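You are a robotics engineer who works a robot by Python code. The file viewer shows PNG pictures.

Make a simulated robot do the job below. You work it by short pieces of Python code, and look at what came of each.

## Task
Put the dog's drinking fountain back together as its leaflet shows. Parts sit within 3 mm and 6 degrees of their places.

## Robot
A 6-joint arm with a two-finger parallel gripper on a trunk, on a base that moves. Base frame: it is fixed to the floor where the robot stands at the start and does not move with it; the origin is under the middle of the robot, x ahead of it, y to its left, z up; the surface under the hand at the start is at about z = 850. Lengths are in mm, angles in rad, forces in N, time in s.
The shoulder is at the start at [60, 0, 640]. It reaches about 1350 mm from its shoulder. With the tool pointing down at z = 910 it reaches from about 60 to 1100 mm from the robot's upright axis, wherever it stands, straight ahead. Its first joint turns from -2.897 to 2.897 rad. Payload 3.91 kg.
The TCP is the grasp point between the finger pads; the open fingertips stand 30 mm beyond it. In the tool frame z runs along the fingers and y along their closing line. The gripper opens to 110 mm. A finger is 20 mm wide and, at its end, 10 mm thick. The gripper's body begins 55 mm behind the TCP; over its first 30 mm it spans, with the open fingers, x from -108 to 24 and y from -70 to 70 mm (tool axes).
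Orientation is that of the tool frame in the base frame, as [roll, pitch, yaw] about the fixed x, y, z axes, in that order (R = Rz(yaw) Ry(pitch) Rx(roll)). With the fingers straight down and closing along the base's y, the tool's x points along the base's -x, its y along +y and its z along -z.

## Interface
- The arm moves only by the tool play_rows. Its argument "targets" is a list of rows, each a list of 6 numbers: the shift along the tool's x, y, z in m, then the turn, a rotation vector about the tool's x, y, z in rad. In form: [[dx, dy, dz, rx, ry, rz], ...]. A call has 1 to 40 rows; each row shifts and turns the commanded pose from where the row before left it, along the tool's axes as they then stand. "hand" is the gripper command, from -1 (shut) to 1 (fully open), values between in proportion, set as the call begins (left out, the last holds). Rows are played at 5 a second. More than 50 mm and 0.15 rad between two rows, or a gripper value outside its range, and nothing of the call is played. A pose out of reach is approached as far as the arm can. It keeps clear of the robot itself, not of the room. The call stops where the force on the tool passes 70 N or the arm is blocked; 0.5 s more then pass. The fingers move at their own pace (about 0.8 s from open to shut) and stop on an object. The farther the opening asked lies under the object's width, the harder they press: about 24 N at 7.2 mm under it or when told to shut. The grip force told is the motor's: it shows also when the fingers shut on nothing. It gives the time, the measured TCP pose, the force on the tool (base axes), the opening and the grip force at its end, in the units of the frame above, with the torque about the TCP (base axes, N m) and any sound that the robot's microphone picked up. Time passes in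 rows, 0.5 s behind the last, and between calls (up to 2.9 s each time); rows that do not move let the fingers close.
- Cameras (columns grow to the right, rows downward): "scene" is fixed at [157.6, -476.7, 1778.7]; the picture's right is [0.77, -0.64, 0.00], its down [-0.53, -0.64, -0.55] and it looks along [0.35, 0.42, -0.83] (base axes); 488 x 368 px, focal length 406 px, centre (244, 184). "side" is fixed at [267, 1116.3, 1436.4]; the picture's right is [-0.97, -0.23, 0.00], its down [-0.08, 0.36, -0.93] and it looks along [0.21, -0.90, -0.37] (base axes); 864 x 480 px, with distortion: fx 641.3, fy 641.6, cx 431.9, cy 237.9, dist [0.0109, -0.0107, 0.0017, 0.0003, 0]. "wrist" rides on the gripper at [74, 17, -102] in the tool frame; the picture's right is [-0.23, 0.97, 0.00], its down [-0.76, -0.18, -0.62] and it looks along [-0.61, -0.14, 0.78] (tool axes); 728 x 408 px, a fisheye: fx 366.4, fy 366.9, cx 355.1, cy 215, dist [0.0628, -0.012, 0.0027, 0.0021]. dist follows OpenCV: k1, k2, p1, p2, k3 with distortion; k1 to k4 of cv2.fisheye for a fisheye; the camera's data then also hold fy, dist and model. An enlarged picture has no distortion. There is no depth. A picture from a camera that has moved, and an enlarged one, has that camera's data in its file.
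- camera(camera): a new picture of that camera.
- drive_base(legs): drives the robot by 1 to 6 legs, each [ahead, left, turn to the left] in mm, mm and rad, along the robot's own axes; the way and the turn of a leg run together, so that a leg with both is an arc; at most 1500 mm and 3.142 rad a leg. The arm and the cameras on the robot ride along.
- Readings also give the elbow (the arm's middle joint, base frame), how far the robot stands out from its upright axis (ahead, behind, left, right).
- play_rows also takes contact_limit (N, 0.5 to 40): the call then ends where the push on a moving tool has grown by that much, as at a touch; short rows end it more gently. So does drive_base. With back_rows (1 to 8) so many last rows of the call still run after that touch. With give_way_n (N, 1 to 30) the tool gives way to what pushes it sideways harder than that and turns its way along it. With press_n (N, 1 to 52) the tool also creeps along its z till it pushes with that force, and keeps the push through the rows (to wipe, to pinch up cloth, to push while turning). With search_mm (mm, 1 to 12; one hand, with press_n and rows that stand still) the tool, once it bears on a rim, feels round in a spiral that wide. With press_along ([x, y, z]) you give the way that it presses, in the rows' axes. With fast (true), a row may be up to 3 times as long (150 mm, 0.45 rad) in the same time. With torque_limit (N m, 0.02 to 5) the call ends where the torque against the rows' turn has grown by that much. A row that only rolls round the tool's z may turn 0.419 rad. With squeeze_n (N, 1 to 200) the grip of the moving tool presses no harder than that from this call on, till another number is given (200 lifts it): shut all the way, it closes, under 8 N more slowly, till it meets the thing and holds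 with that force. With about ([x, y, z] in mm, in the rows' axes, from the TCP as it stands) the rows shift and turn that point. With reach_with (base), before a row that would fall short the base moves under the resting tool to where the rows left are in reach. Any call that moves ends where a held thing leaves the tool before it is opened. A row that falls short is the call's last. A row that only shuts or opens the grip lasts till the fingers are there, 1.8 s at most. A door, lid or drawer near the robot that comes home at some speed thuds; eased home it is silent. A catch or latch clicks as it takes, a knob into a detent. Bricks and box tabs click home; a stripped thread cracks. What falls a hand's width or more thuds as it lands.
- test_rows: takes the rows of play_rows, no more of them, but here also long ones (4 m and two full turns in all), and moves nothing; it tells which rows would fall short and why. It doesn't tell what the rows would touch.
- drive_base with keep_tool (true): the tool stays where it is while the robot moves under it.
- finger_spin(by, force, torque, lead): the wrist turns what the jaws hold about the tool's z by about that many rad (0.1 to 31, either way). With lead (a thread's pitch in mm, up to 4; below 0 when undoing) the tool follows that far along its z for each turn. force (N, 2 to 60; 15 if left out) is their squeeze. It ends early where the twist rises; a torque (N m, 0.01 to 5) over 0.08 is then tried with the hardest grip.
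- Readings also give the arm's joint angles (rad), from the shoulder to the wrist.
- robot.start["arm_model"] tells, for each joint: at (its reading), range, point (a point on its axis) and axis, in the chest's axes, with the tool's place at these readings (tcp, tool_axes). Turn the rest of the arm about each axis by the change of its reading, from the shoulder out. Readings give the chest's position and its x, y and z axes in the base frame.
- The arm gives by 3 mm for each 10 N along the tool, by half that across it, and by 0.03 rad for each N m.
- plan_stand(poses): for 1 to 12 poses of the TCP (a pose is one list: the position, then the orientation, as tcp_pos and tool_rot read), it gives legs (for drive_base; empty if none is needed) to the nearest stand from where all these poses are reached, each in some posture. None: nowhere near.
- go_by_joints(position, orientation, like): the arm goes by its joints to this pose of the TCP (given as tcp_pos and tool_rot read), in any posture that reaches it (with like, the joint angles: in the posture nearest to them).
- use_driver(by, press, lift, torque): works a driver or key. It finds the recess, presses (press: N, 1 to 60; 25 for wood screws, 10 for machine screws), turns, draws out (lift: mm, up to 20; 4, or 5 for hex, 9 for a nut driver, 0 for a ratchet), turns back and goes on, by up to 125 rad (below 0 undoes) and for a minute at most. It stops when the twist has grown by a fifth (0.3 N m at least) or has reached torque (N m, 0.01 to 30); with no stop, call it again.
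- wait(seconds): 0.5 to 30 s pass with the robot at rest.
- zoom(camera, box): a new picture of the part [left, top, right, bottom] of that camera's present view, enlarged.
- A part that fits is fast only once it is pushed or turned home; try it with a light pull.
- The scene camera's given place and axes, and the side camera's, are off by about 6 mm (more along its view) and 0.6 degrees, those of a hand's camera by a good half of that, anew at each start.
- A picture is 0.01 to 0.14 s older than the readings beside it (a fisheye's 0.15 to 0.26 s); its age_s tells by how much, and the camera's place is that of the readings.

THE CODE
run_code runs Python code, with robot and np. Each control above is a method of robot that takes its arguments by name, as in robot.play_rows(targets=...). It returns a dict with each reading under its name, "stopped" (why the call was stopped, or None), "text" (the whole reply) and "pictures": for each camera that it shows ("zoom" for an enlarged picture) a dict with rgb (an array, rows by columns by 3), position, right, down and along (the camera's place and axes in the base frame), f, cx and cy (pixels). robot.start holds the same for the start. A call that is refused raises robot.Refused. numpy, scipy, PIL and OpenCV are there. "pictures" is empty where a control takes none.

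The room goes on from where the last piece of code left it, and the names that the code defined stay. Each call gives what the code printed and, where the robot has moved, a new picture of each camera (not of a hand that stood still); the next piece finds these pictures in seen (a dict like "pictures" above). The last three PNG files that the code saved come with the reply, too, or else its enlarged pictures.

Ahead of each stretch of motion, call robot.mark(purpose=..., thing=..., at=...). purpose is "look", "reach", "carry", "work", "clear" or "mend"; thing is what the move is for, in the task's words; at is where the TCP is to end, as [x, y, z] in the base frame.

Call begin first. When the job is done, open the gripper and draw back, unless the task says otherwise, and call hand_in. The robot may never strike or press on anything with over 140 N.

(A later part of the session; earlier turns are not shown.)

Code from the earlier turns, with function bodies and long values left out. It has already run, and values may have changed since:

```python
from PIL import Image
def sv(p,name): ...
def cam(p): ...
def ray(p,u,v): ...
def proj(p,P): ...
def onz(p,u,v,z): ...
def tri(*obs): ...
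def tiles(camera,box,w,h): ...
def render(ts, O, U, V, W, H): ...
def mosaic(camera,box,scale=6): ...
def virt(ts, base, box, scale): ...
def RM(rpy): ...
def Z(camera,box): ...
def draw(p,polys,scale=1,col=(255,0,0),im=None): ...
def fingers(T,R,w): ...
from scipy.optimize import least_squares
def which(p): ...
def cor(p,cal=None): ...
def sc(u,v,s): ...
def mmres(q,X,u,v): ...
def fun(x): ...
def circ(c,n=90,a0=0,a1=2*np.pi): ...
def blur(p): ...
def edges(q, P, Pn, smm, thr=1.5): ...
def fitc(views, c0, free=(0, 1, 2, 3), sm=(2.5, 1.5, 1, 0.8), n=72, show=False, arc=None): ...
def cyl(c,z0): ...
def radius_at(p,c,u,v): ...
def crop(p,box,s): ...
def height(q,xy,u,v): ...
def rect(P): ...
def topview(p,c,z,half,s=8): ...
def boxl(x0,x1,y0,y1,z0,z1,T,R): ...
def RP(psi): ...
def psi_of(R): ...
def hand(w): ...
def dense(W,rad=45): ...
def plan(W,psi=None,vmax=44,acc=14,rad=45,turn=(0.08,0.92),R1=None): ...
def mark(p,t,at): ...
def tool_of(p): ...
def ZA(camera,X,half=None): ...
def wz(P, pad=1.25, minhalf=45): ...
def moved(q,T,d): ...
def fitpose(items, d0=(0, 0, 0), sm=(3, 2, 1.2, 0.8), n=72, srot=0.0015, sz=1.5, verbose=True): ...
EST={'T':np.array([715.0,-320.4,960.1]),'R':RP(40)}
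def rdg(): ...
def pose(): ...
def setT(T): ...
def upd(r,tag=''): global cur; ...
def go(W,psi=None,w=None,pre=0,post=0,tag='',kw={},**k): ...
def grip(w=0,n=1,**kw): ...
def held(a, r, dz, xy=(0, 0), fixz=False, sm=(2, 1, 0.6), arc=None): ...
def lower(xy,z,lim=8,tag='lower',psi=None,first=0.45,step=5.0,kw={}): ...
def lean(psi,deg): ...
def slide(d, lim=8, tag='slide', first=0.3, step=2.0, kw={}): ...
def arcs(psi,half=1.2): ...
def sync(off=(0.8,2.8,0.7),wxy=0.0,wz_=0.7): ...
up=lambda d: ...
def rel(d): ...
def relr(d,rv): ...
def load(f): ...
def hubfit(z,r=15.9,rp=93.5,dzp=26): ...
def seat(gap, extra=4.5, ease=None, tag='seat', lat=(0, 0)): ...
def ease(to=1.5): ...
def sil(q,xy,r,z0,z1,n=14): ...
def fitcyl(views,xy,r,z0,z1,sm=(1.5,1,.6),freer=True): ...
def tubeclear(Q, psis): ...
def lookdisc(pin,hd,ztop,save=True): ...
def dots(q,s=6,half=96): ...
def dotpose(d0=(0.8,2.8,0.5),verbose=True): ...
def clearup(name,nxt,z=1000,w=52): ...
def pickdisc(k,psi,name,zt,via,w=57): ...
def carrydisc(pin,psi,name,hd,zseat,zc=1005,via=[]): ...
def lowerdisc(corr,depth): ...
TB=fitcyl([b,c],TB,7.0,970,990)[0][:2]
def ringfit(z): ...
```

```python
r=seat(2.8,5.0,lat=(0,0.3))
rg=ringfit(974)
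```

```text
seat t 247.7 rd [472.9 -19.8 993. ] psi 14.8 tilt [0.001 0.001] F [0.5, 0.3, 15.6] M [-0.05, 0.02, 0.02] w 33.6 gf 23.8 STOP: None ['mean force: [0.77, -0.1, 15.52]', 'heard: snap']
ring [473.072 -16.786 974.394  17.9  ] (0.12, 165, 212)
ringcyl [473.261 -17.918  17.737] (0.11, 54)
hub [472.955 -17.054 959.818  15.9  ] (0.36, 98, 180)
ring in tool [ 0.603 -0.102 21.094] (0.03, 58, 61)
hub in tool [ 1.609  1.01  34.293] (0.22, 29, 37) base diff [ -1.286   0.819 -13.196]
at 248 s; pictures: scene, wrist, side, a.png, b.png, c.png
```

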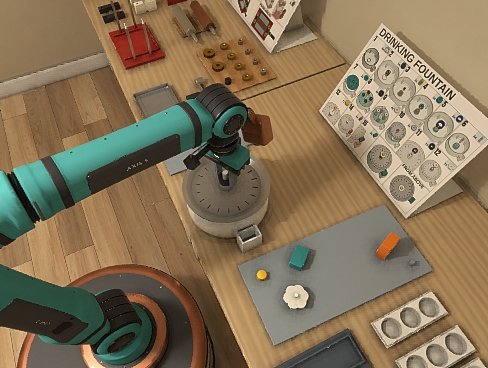

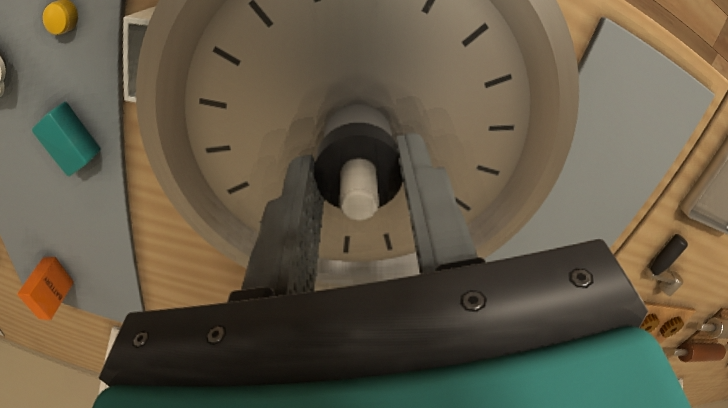

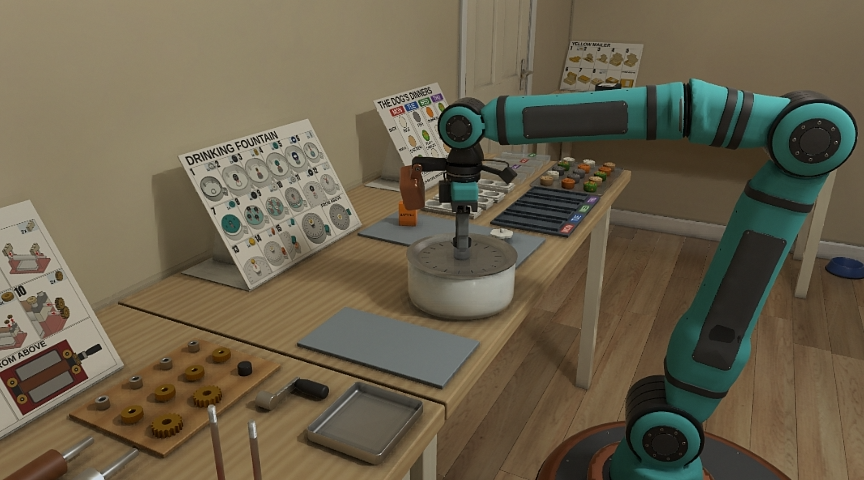

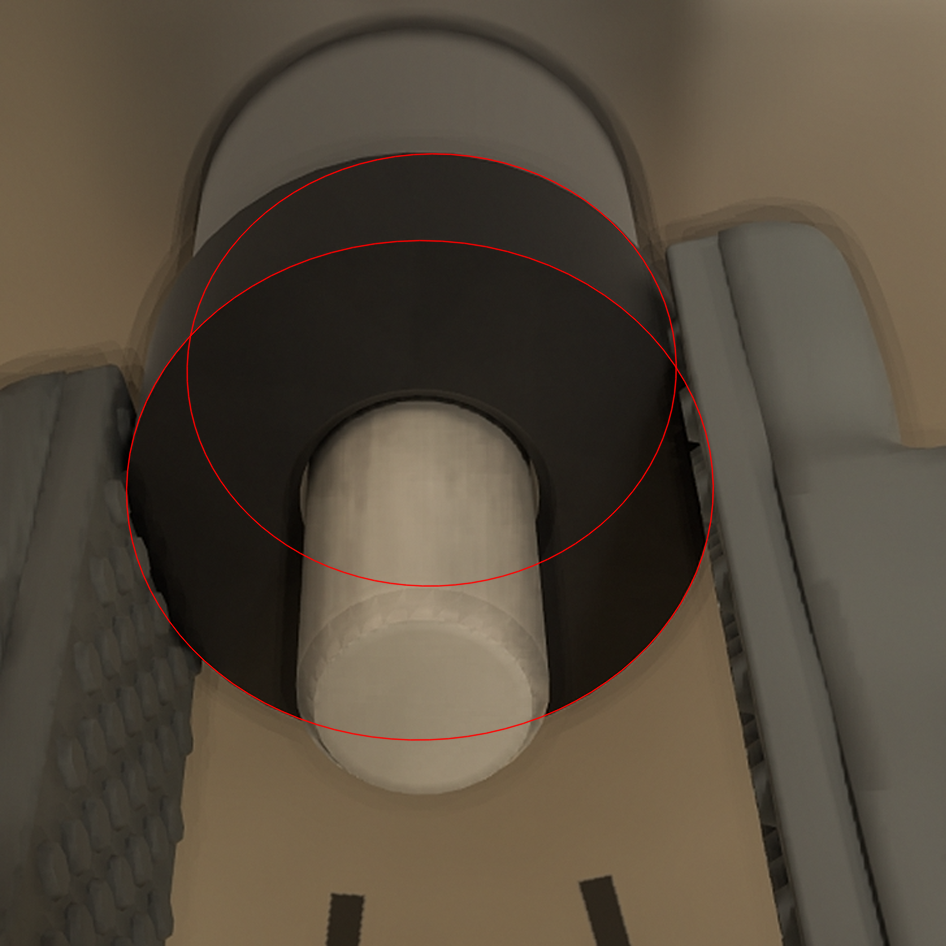

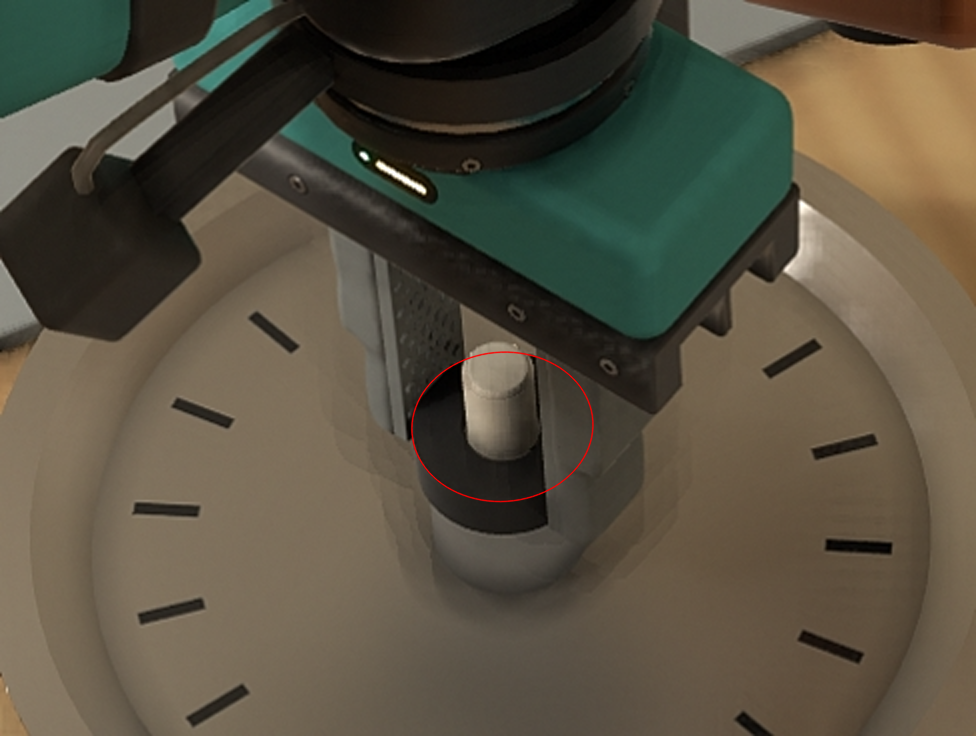

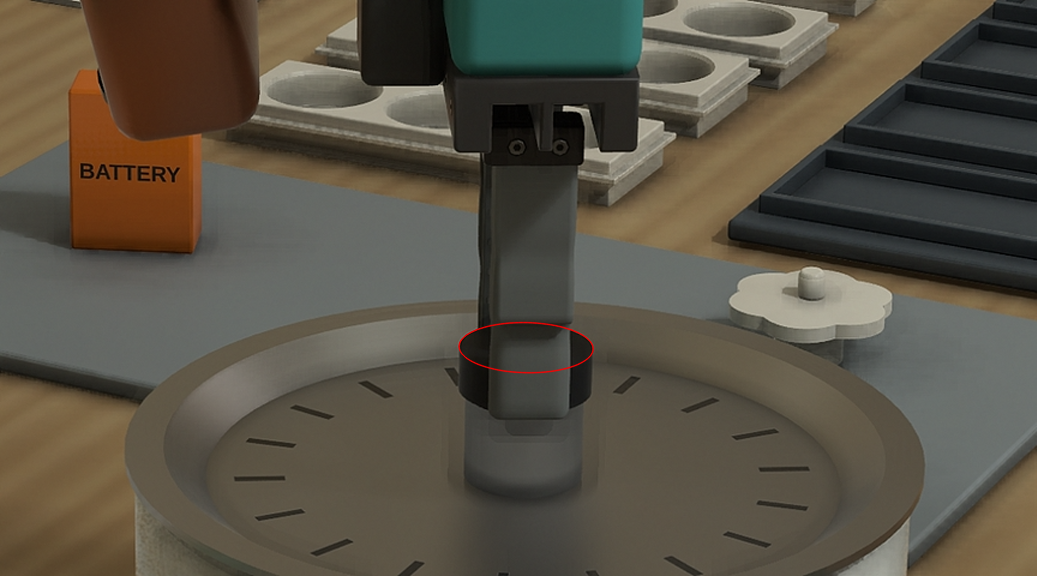

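```python
ease(3.0)
setT([473.8,-16.9,994.0])
FL=np.array([431.3,-316.3])
clearup('black ring',FL,z=1045,w=74)
b=ZA('scene',[*TB,980]); c=ZA('side',[*TB,980])
RING,e=fitc([b,c],[473.2,-16.9,974.4,17.9],free=(0,1,2),sm=(1.5,1,.6,.4),n=140); print('ring',RING,e)
print('ringcyl',fitcyl([b,c],RING[:2],17.8,964,972,sm=(1,.6,.4)))
print('tube',fitcyl([b,c],RING[:2],6.9,979,991,sm=(1,.6,.4)))
Image.fromarray(draw(cor(c),[circ(RING)],1.2)).save('c.png')
mark('reach','white flower',[*FL,899])
go([[*(TB+(FL-TB)*0.4),1048],[*FL,975],[*FL,899]],psi=-2.2,post=1)
a=wz(circ([*FL,879.7,34])); A_fl=a
sv(a,'a.png')
```

```text
ease t 248.4 rd [473.  -18.7 994.3] psi 14.8 tilt [-0.005 -0.001] F [-2.2, 0.1, 2.8] M [-0.01, 0.16, -0.03] w 33.6 gf 24.2 STOP: None []
 t 251.2 rd [ 472.7  -23.6 1042. ] psi 14.8 tilt [-0.004  0.002] F [-0.6, 1.0, 0.6] M [-0.01, 0.01, 0.01] w 73.7 gf 0.0 STOP: None []
   est [ 473.1   -21.85 1045.  ] est-rd [0.4  1.75 3.  ]
   sync diff [-0.71  1.49 -1.59]
ring [473.414 -16.772 974.487  17.9  ] (0.05, 239, 256)
ringcyl (array([473.321, -16.936,  17.57 ]), (0.13, 59))
tube (array([473.298, -16.84 ,   6.971]), (0.07, 59))
 t 254.4 rd [ 430.2 -318.8  900. ] psi -1.9 tilt [ 0.002 -0.001] F [0.6, 0.5, 0.4] M [0.01, 0.05, 0.02] w 73.7 gf 0.0 STOP: None []
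   est [ 431.3 -316.3  899. ] est-rd [ 1.1  2.5 -1. ]
at 254 s; pictures: scene, wrist, side, c.png, a.png
```

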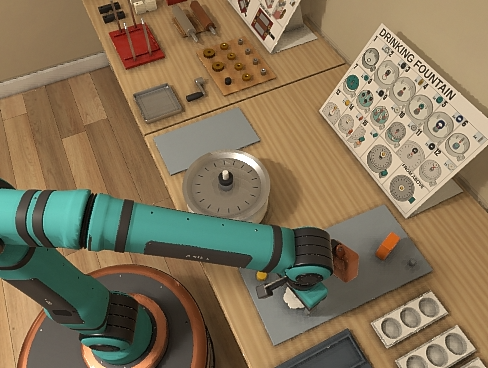

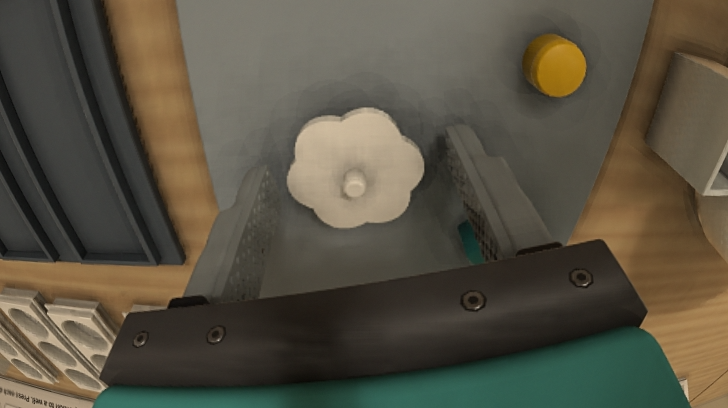

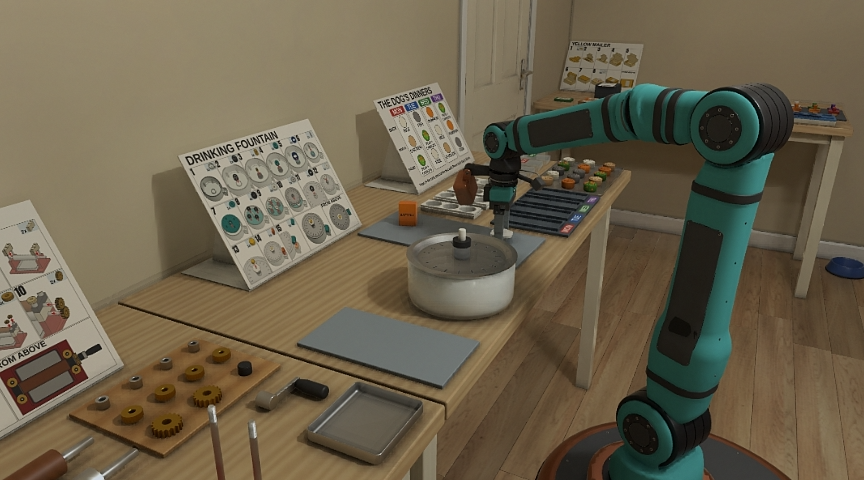

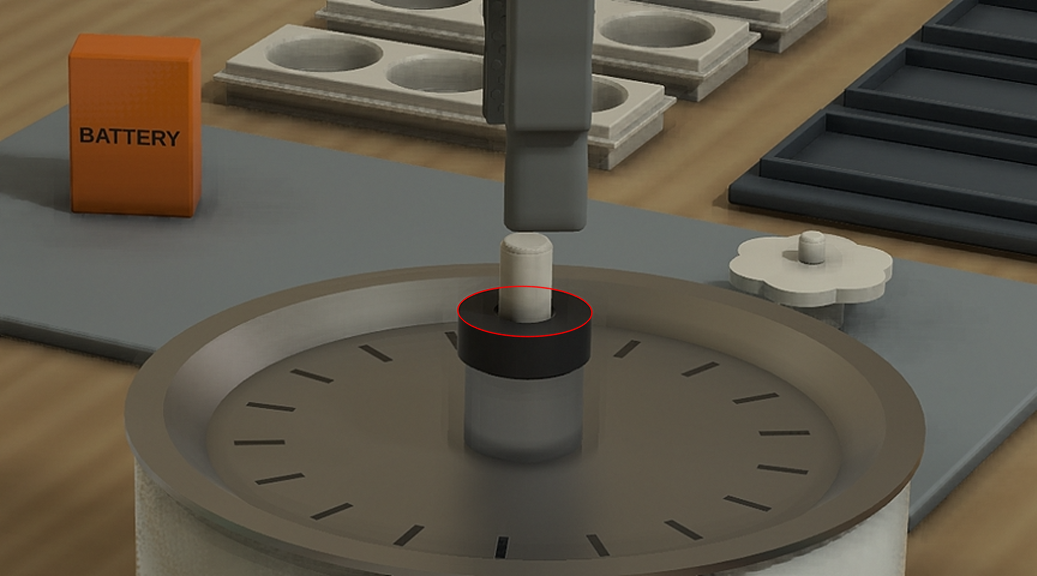

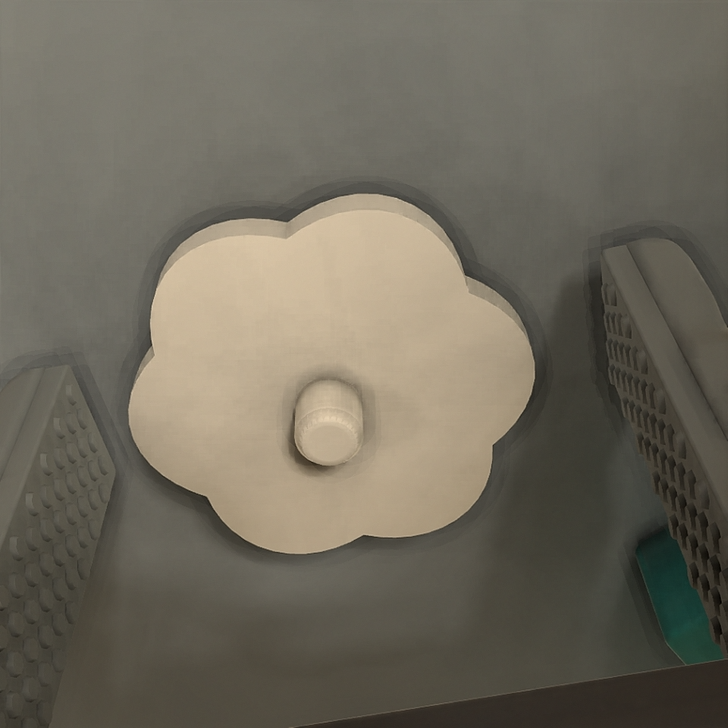

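```python
def flo(x,n=12,eps=0):
    # x: cx,cy,z,yaw(deg of a petal),d,rp ; returns outline points of the 6 petals
    cx,cy,z,yaw,d,rp=x; out=[]
    # half angle on a petal up to the notch
    ha=np.pi/6+np.arcsin(np.clip(d*0.5/rp,-1,1)); 
    for k in range(6):
        a=np.radians(yaw+60*k); t=a+np.linspace(-ha*.88,ha*.88,n)+eps
        out.append(np.stack([cx+d*np.cos(a)+rp*np.cos(t),cy+d*np.sin(a)+rp*np.sin(t),np.full(n,z)],1))
    return np.concatenate(out)
def fitflo(views,x0,free,sm=(2,1.2,.8,.5)):
    x=np.array(x0,float); free=list(free); Q=[cor(v) for v in views]
    for s_ in sm:
        E=[edges(q,flo(x),flo(x,eps=.01),s_) for q in Q]
        def f(y):
            xx=x.copy(); xx[free]=y
            return np.concatenate([(((proj(q,flo(xx))-e)*nn).sum(1)/ppm)[ok] for q,(e,nn,ok,ppm) in zip(Q,E)])
        r=least_squares(f,x[free],loss='cauchy',f_scale=max(.12,s_/6)); x[free]=r.x
    return x,(round(float(np.median(np.abs(r.fun))),2),int((np.abs(r.fun)<.3).sum()),len(r.fun))
q=cor(A_fl); T,R=tool_of(A_fl); print(T,psi_of(R))
N=np.array([onz(q,u,v,879.7) for u,v in [(287,237),(466,291),(493,445),(363,536),(207,497),(154,357)]])
cN=N.mean(0); print(cN,np.linalg.norm(N-cN,axis=1),np.degrees(np.arctan2(*(N-cN)[:,1::-1].T))%60)
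x,e=fitflo([A_fl],[*cN,87.8,15,13],(0,1,3,4,5)); print(x,e,'in tool',R.T@(x[:3]-T))
XF0=x
Image.fromarray(draw(q,[flo(x)],1.3)).save('a.png')
b=ZA('scene',[*FL,880]); c=ZA('side',[*FL,880]); sv(b,'b.png'); sv(c,'c.png')
```

```text
[ 429.892 -318.845  900.836] -1.88203718789101
[ 429.031 -320.436  879.7  ] [24.072 23.774 23.92  24.098 23.851 23.78 ] [56.906 58.544 57.749 57.289 57.84  58.07 ]
[ 428.974 -320.42   879.7     87.479   14.358   13.239] (0.03, 70, 71) in tool [ 0.934 -1.59  21.134]
at 254 s; pictures: a.png, b.png, c.png
```

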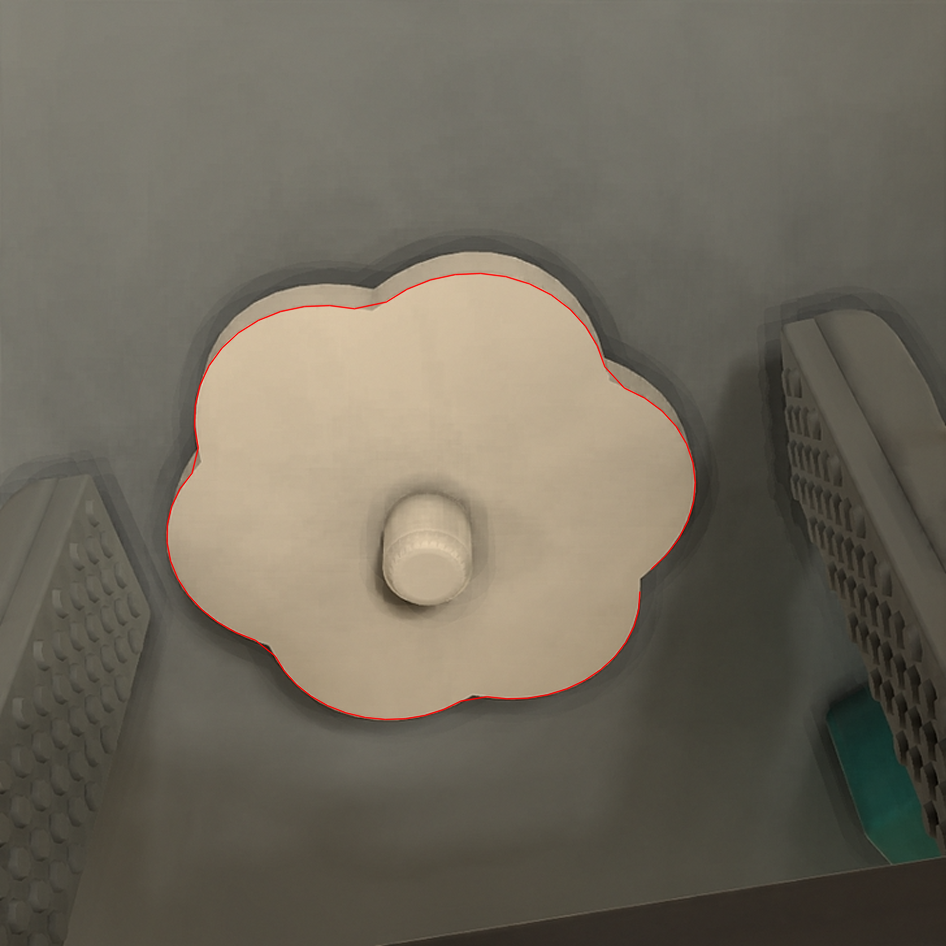

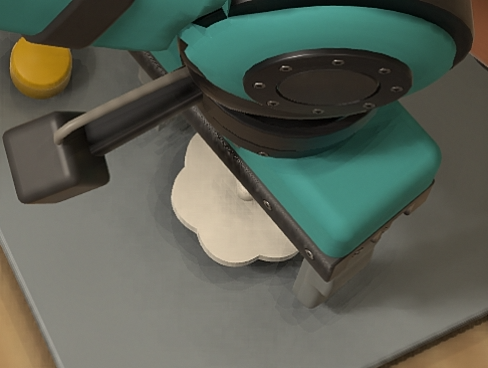

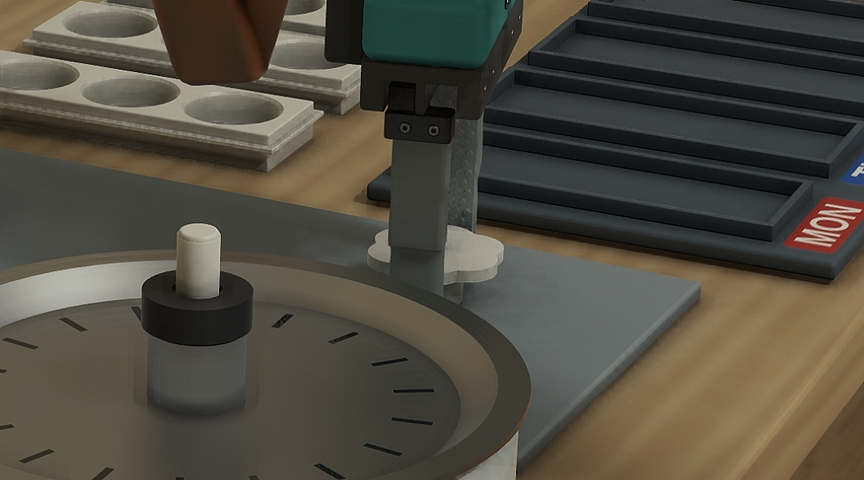

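```python
d=RP(-2.2)@np.array([0.8,-1.5,0]); d[2]=-0.8
upd(robot.play_rows(targets=[rel(d)],hand=hand(63)),'centre'); EST['T']=EST['T']+d
grip(0)
a=wz(circ([*FL,879.7,34])); T,R=tool_of(a)
x,e=fitflo([a],[*(T+R@[0,0,20.4]),87.5,14.358,13.239],(0,1,2,3)); fo=R.T@(x[:3]-T); print(x,e,'in tool',fo,'yaw rel',x[3]-psi_of(R))
setT([*(FL+(R@(np.array([0.9,-1.6,0])*0))[:2]-(RP(-2.2)@fo)[:2]),879.7+fo[2]-0.7])
PSF=106.2-(x[3]-psi_of(R)); print(PSF)
TB=np.array([473.3,-16.85])
off=(RP(PSF)@fo)[:2]
zh=1001.0+22.2+fo[2]-0.7
tgt=[*(TB-off+[0,-0.5]),zh]
mark('carry','white flower',[*(TB-off),zh-23])
go([[*FL,985],[*(TB+(FL-TB)*0.4),zh+18],[*tgt[:2],zh+16],tgt],psi=PSF,post=2,rad=60)
b=ZA('scene',[*TB,1005]); c=ZA('side',[*TB,1000])
a=wz(np.r_[circ([*TB,1023,30]),circ([*TB,961,18])])
sv(a,'a.png'); sv(b,'b.png'); sv(c,'c.png')
```

```text
centre t 255.0 rd [ 429.6 -319.8  899.7] psi -1.9 tilt [0.    0.002] F [0.1, 0.1, -0.1] M [0.03, 0.01, -0.03] w 62.9 gf 0.1 STOP: None []
grip t 256.0 rd [ 429.8 -320.1  899.6] psi -1.9 tilt [0.    0.004] F [0.2, 0.7, 0.3] M [0.02, 0.0, -0.01] w 51.2 gf 24.7 STOP: None ['mean force: [0.17, 0.01, 0.41]']
[ 430.177 -319.441  878.917   87.321   14.358   13.239] (0.07, 65, 71) in tool [ 0.442 -0.013 20.723] yaw rel 89.36356514376035
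16.83643485623965
 t 259.4 rd [ 470.4  -21.8 1042.3] psi 16.8 tilt [0.001 0.002] F [0.5, 0.2, -0.2] M [0.05, 0.01, 0.04] w 51.2 gf 24.1 STOP: None ['mean force: [0.25, 0.06, -0.06]']
   est [ 473.72  -17.21 1043.22] est-rd [3.32 4.59 0.92]
at 259 s; pictures: scene, wrist, side, a.png, b.png, c.png
```

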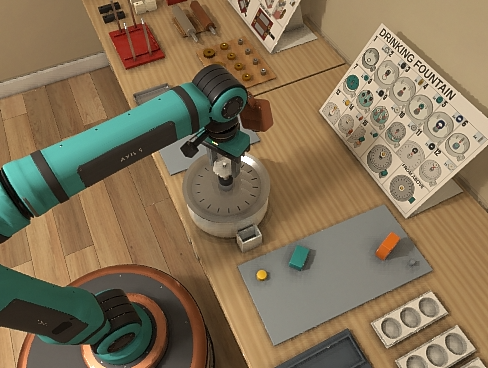

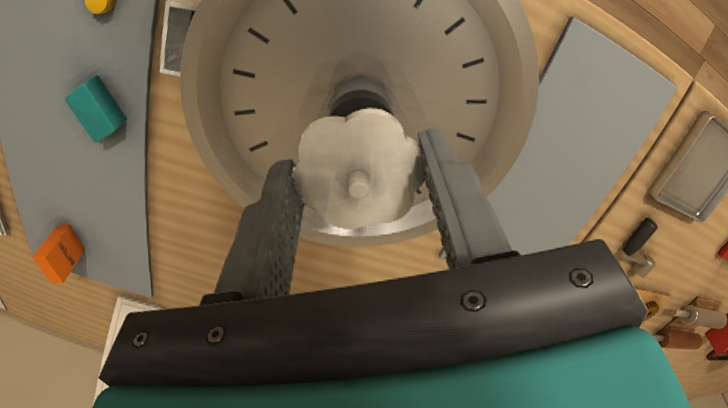

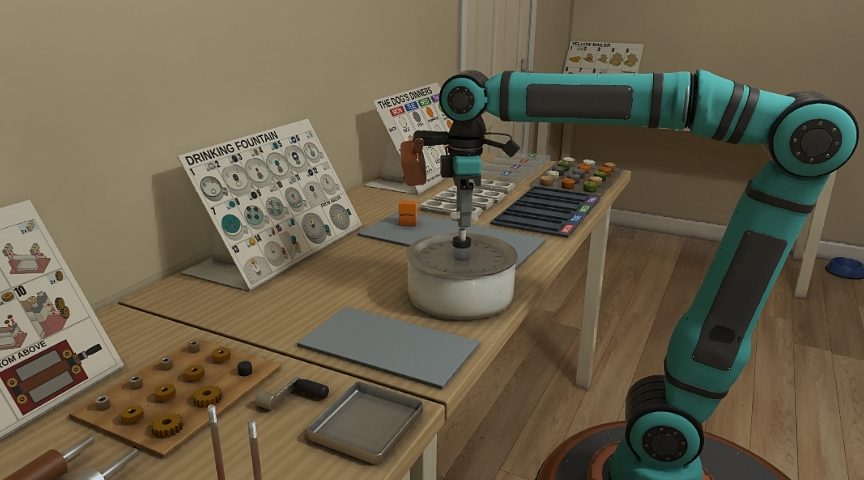

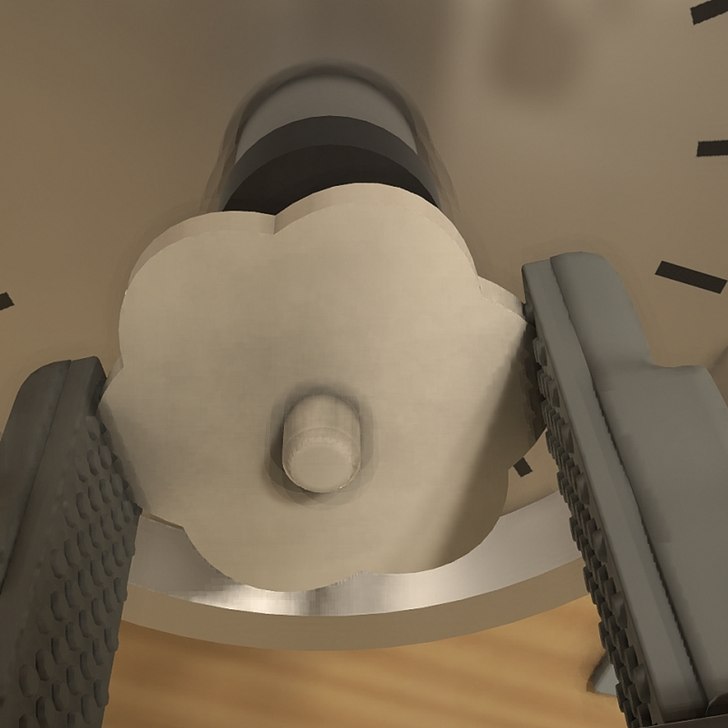

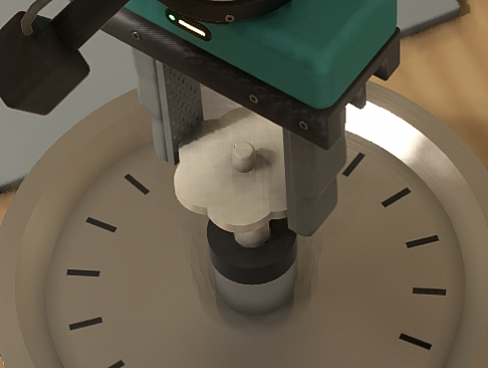

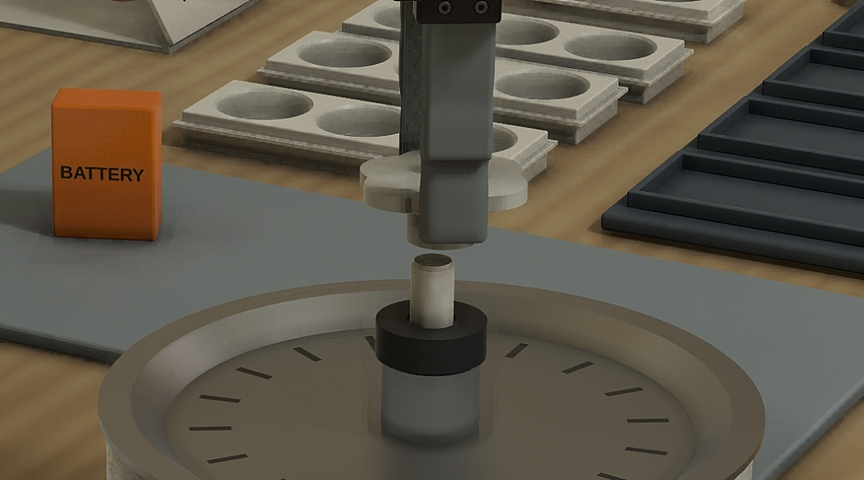

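```python
def flofit(z,xy=None,show=True):
    global a,b,c
    xy=TB if xy is None else xy
    b=ZA('scene',[*TB,1005]); c=ZA('side',[*TB,1000])
    a=wz(np.r_[circ([*TB,z,30]),circ([*TB,961,18])]); T,R=tool_of(a)
    xw,e=fitflo([a],[*(T+R@fo),106.2,14.358,13.239],(0,1,2,3)); f_=R.T@(xw[:3]-T); print('wrist',xw.round(2),e,'in tool',f_.round(2))
    xf,e=fitflo([b,c],[*xy,z,106.2,14.358,13.239],(0,1,2,3),sm=(3,2,1.2,.8,.5)); print('fixed',xf.round(2),e)
    xs,e=fitflo([b],[*xf[:3],106.2,14.358,13.239],(0,1,3,4,5),sm=(1.2,.8,.5)); print('scene only',xs.round(2),e)
    ro,e=held(a,17.87,f_[2]+xf[2]-974.45,xy=(R.T@np.r_[TB-xf[:2],0])[:2]+f_[:2],fixz=True,sm=(1.5,1,.6),arc=arcs(PSF,0.9)); print('ring in tool',ro.round(2),e,'base diff',(R@(ro-f_)).round(2))
    rg,e=fitc([b,c],[*TB,974.45,17.9],free=(0,1,2),sm=(1,.6,.4),n=140); print('ring',rg.round(2),e)
    Image.fromarray(draw(cor(a),[flo(xw),circ([*(T+R@ro),17.87])],1.3)).save('a.png')
    Image.fromarray(draw(cor(b),[flo(xf),circ(rg)],2.5)).save('b.png')
    q=crop(cor(c),(300,120,580,400),4); Image.fromarray(draw(q,[flo(xf),circ(rg),circ([*TB,994.6,5.9])])).save('c.png')
    return xf
xf=flofit(1023,xy=[470.5,-18.5])
print(height(cor(c),[xf[0]+2.5,xf[1]+10.5],432,249))
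```

```text
wrist [ 469.49  -21.78 1022.68  106.07   14.36   13.24] (0.06, 60, 65) in tool [ 0.44  0.03 20.67]
fixed [ 470.85  -18.49 1022.6   105.63   14.36   13.24] (0.27, 58, 103)
scene only [ 471.3   -18.55 1022.6   105.52   14.37   13.6 ] (0.11, 36, 53)
ring in tool [-2.71  0.99 68.82] (0.01, 72, 72) base diff [  2.71   1.9  -48.15]
ring [473.42 -16.76 974.48  17.9 ] (0.06, 204, 227)
(np.float64(1001.6492832557362), array([-4.297, -0.085]))
at 259 s; pictures: a.png, b.png, c.png
```

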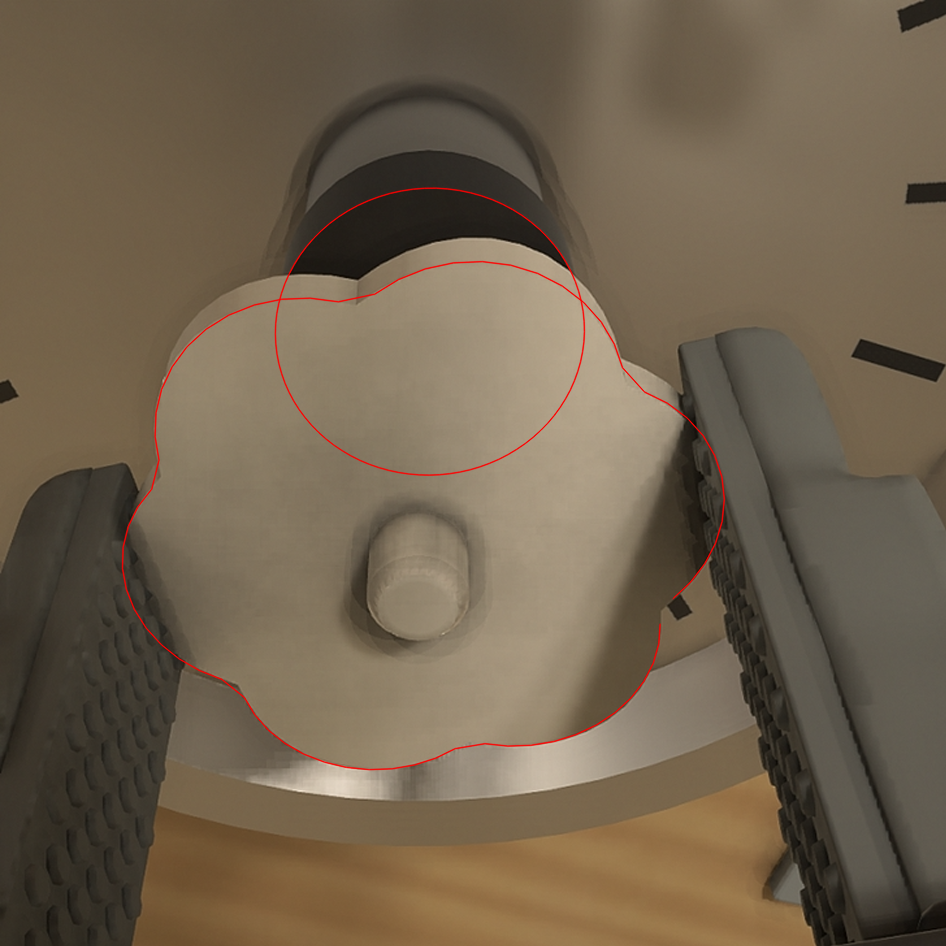

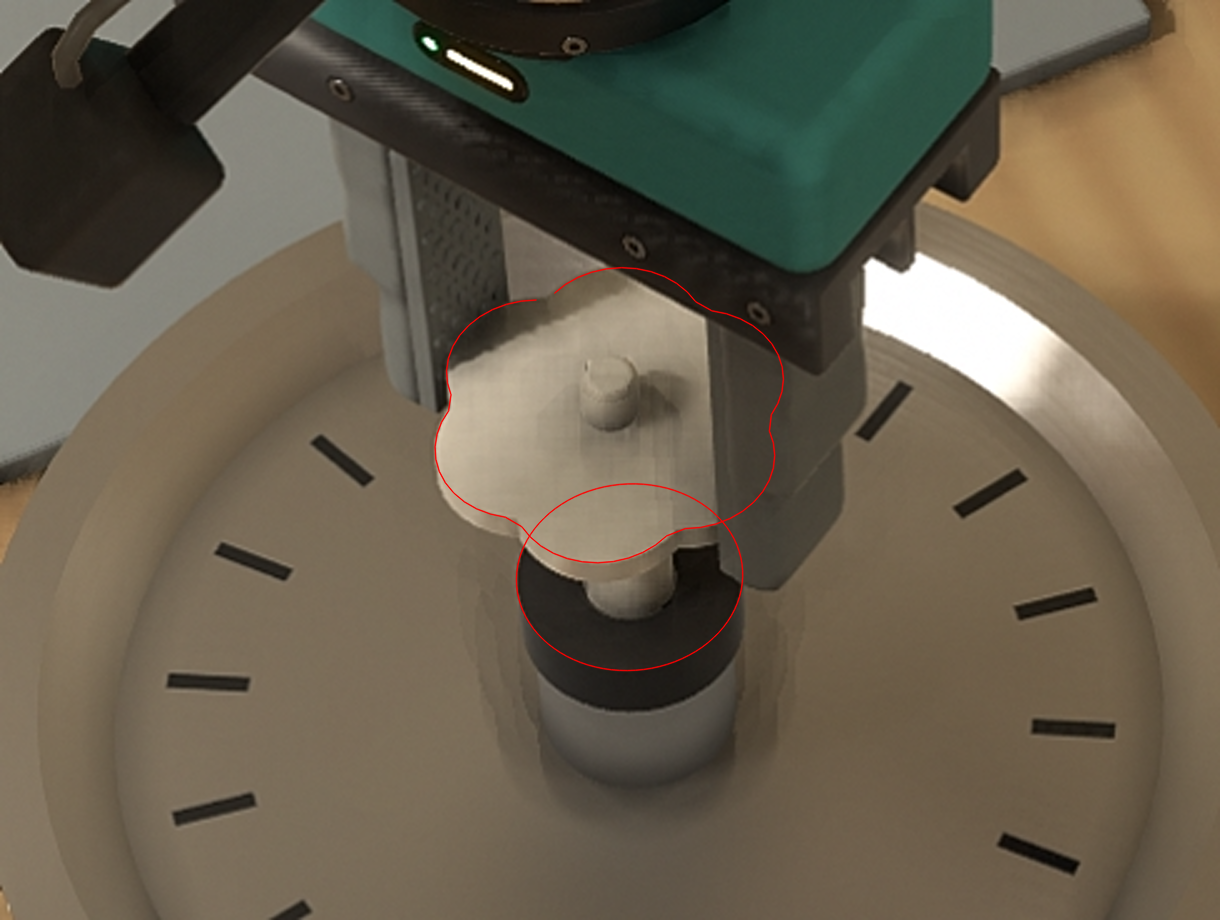

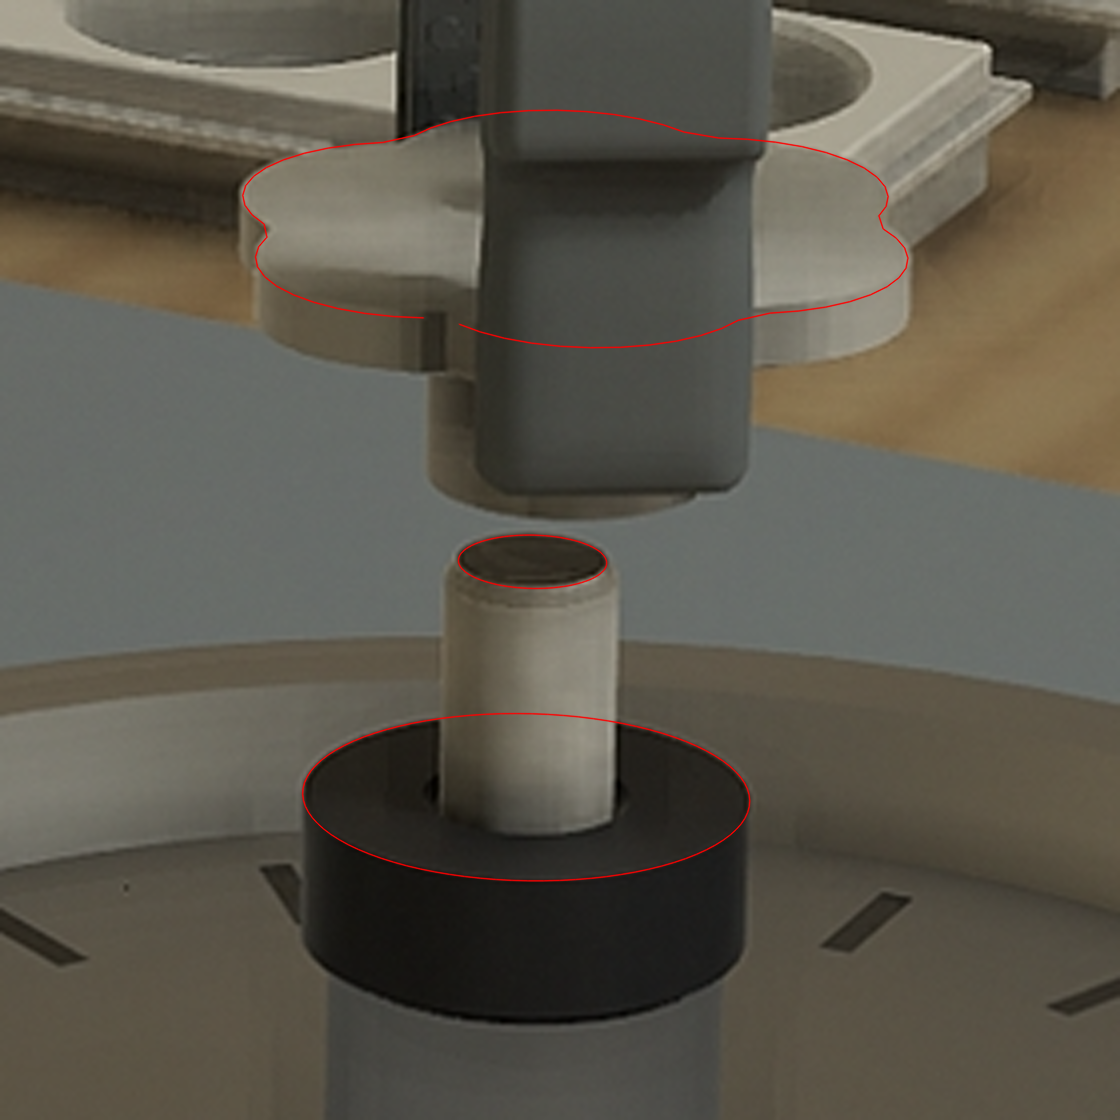

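```python
r=slide([2.5,1.95,-5.6],lim=2.0,first=0.6)
xf=flofit(1017)
```

```text
slide t 260.5 rd [ 473.8  -19.1 1037.8] psi 16.8 tilt [0.001 0.002] F [-0.1, -0.3, 1.1] M [-0.01, -0.02, 0.01] w 51.2 gf 23.8 STOP: None []
   est [ 476.22  -15.26 1037.62]
wrist [ 472.04  -20.2  1016.89  106.2    14.36   13.24] (0.07, 60, 67) in tool [ 0.39 -0.02 20.74]
fixed [ 474.1   -16.69 1017.    105.67   14.36   13.24] (0.21, 71, 110)
scene only [ 474.63  -16.75 1017.    105.69   14.39   13.59] (0.14, 35, 57)
ring in tool [ 1.32  0.44 63.29] (0.02, 72, 72) base diff [ -1.05   0.14 -42.55]
ring [473.42 -16.77 974.47  17.9 ] (0.06, 200, 222)
at 260 s; pictures: scene, wrist, side, a.png, b.png, c.png
```

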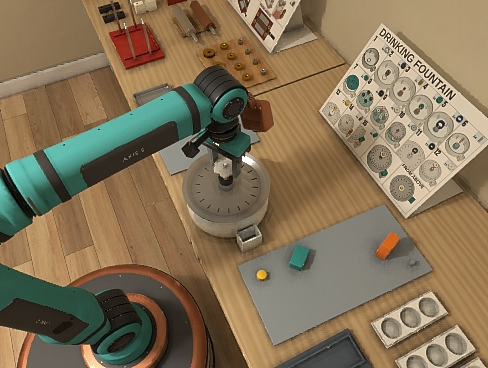

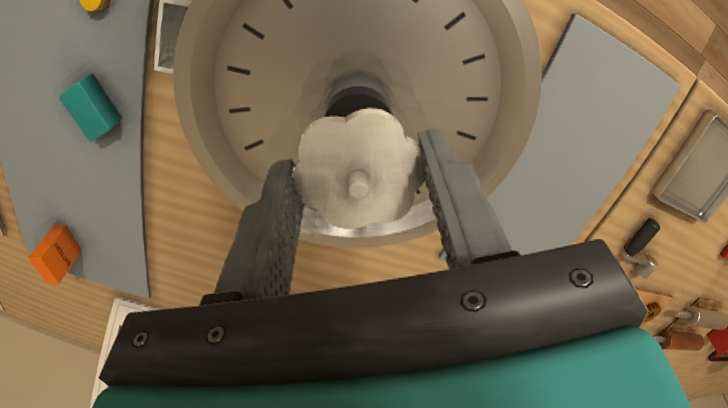

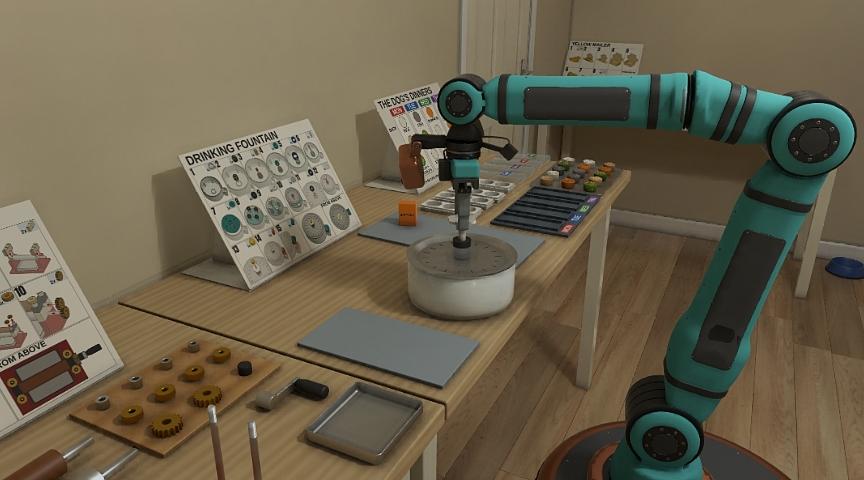

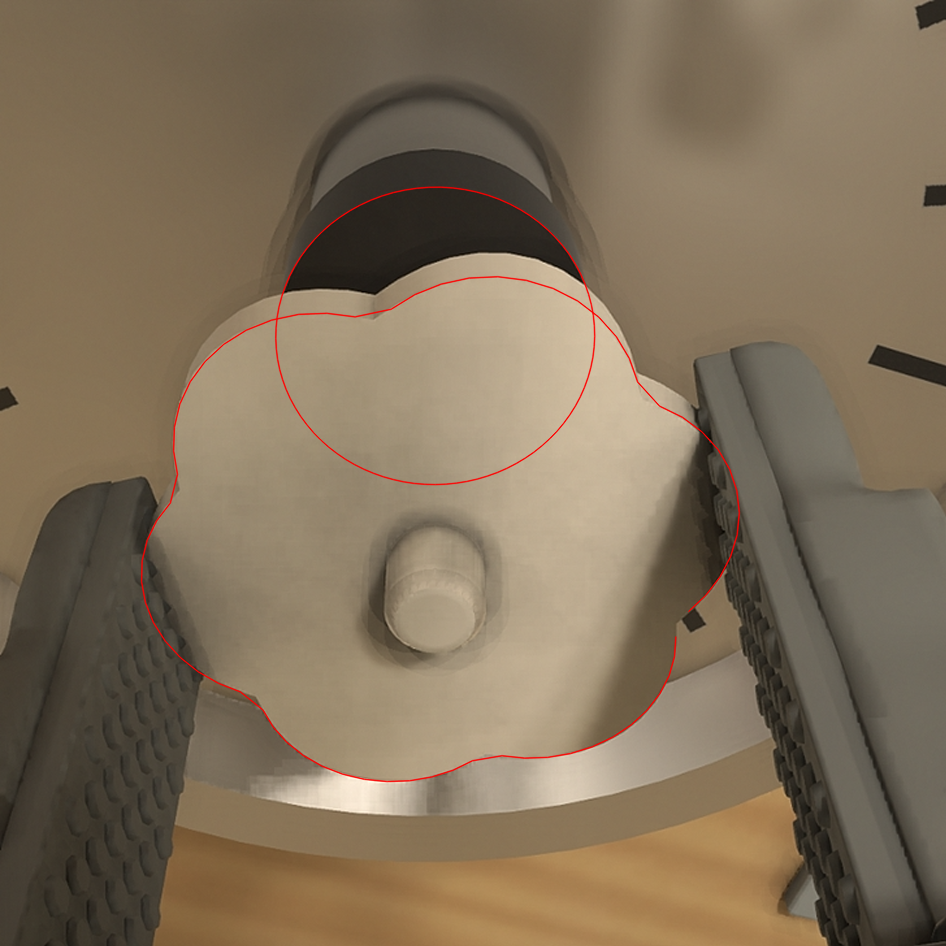

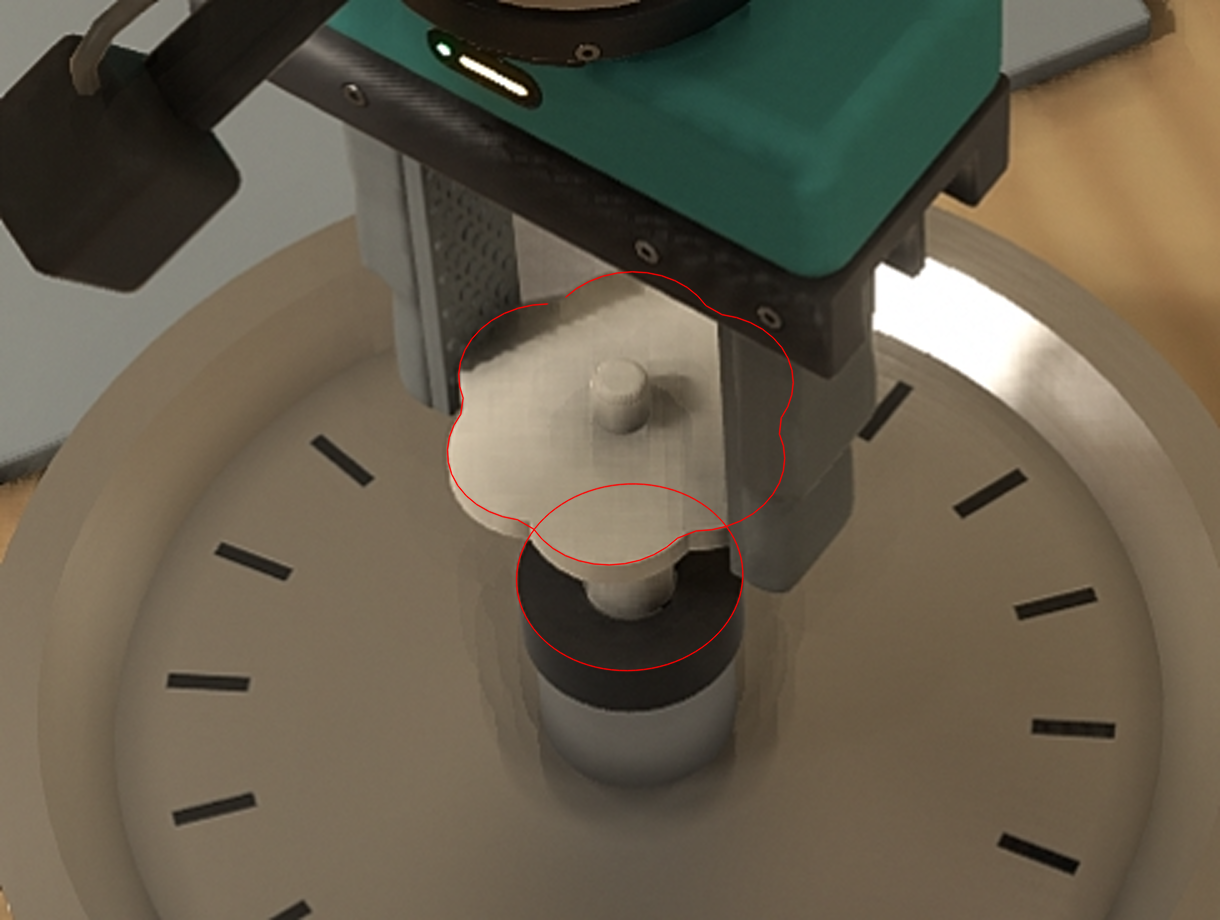

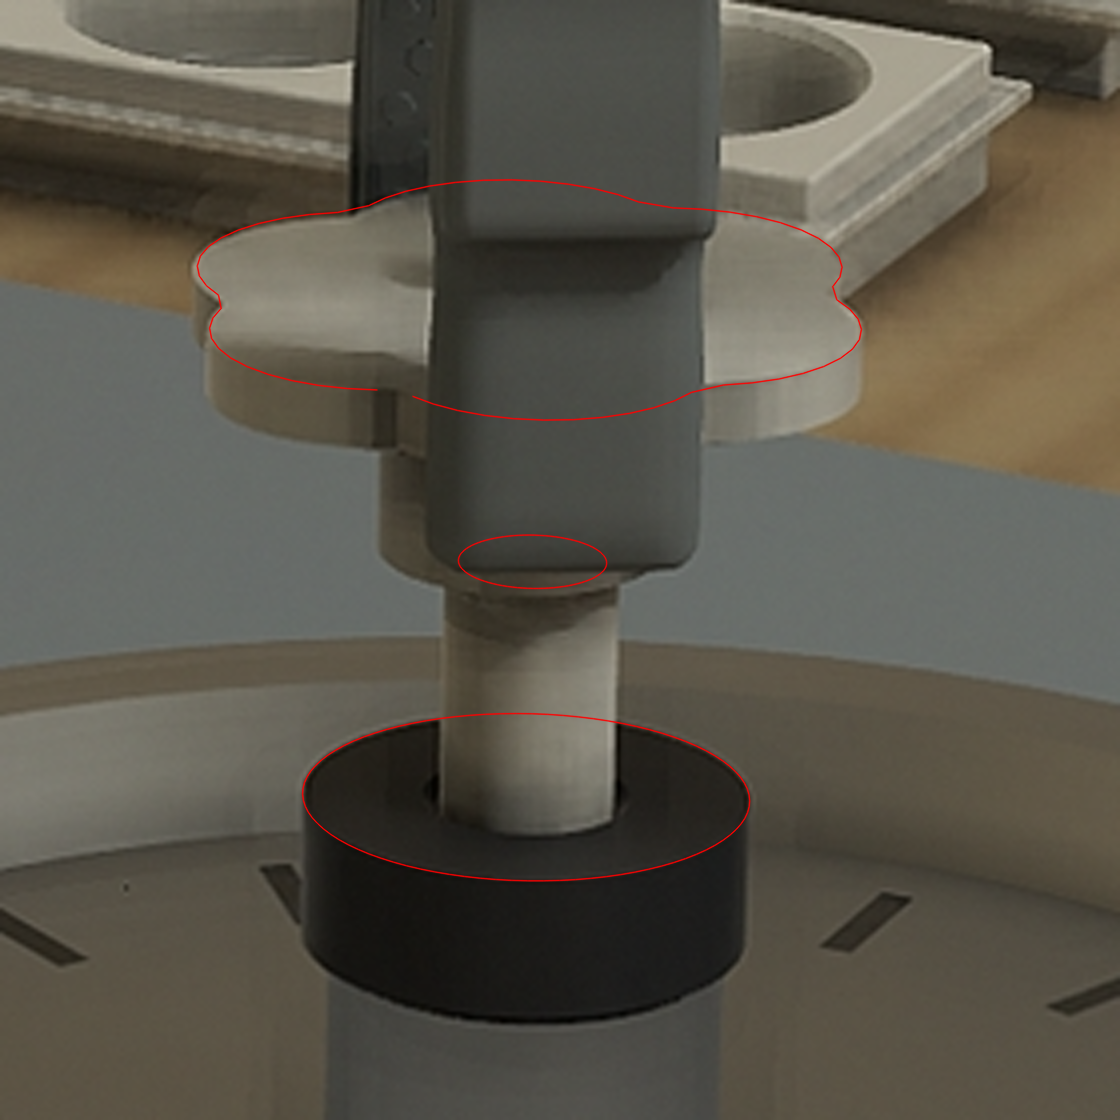

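```python
r=slide([-0.8,-0.05,-7.5],lim=2.5,first=0.2,step=1.5)
xf=flofit(1017+EST['T'][2]-1037.62)
```

```text
slide t 262.0 rd [ 473.   -18.6 1029.1] psi 16.8 tilt [-0.     0.004] F [0.0, 0.4, 0.5] M [-0.01, -0.03, -0.01] w 51.2 gf 24.8 STOP: None []
   est [ 475.42  -15.31 1030.12]
wrist [ 471.5   -18.11 1009.07  106.13   14.36   13.24] (0.08, 64, 70) in tool [ 0.42  0.01 20.68]
fixed [ 473.43  -16.58 1009.03  106.07   14.36   13.24] (0.18, 66, 103)
scene only [ 473.78  -16.72 1009.03  105.93   14.54   13.41] (0.1, 35, 56)
ring in tool [ 0.32 -0.09 55.26] (0.02, 60, 65) base diff [  0.1    0.04 -34.58]
ring [473.42 -16.69 974.51  17.9 ] (0.08, 197, 235)
at 262 s; pictures: scene, wrist, side, a.png, b.png, c.png
```

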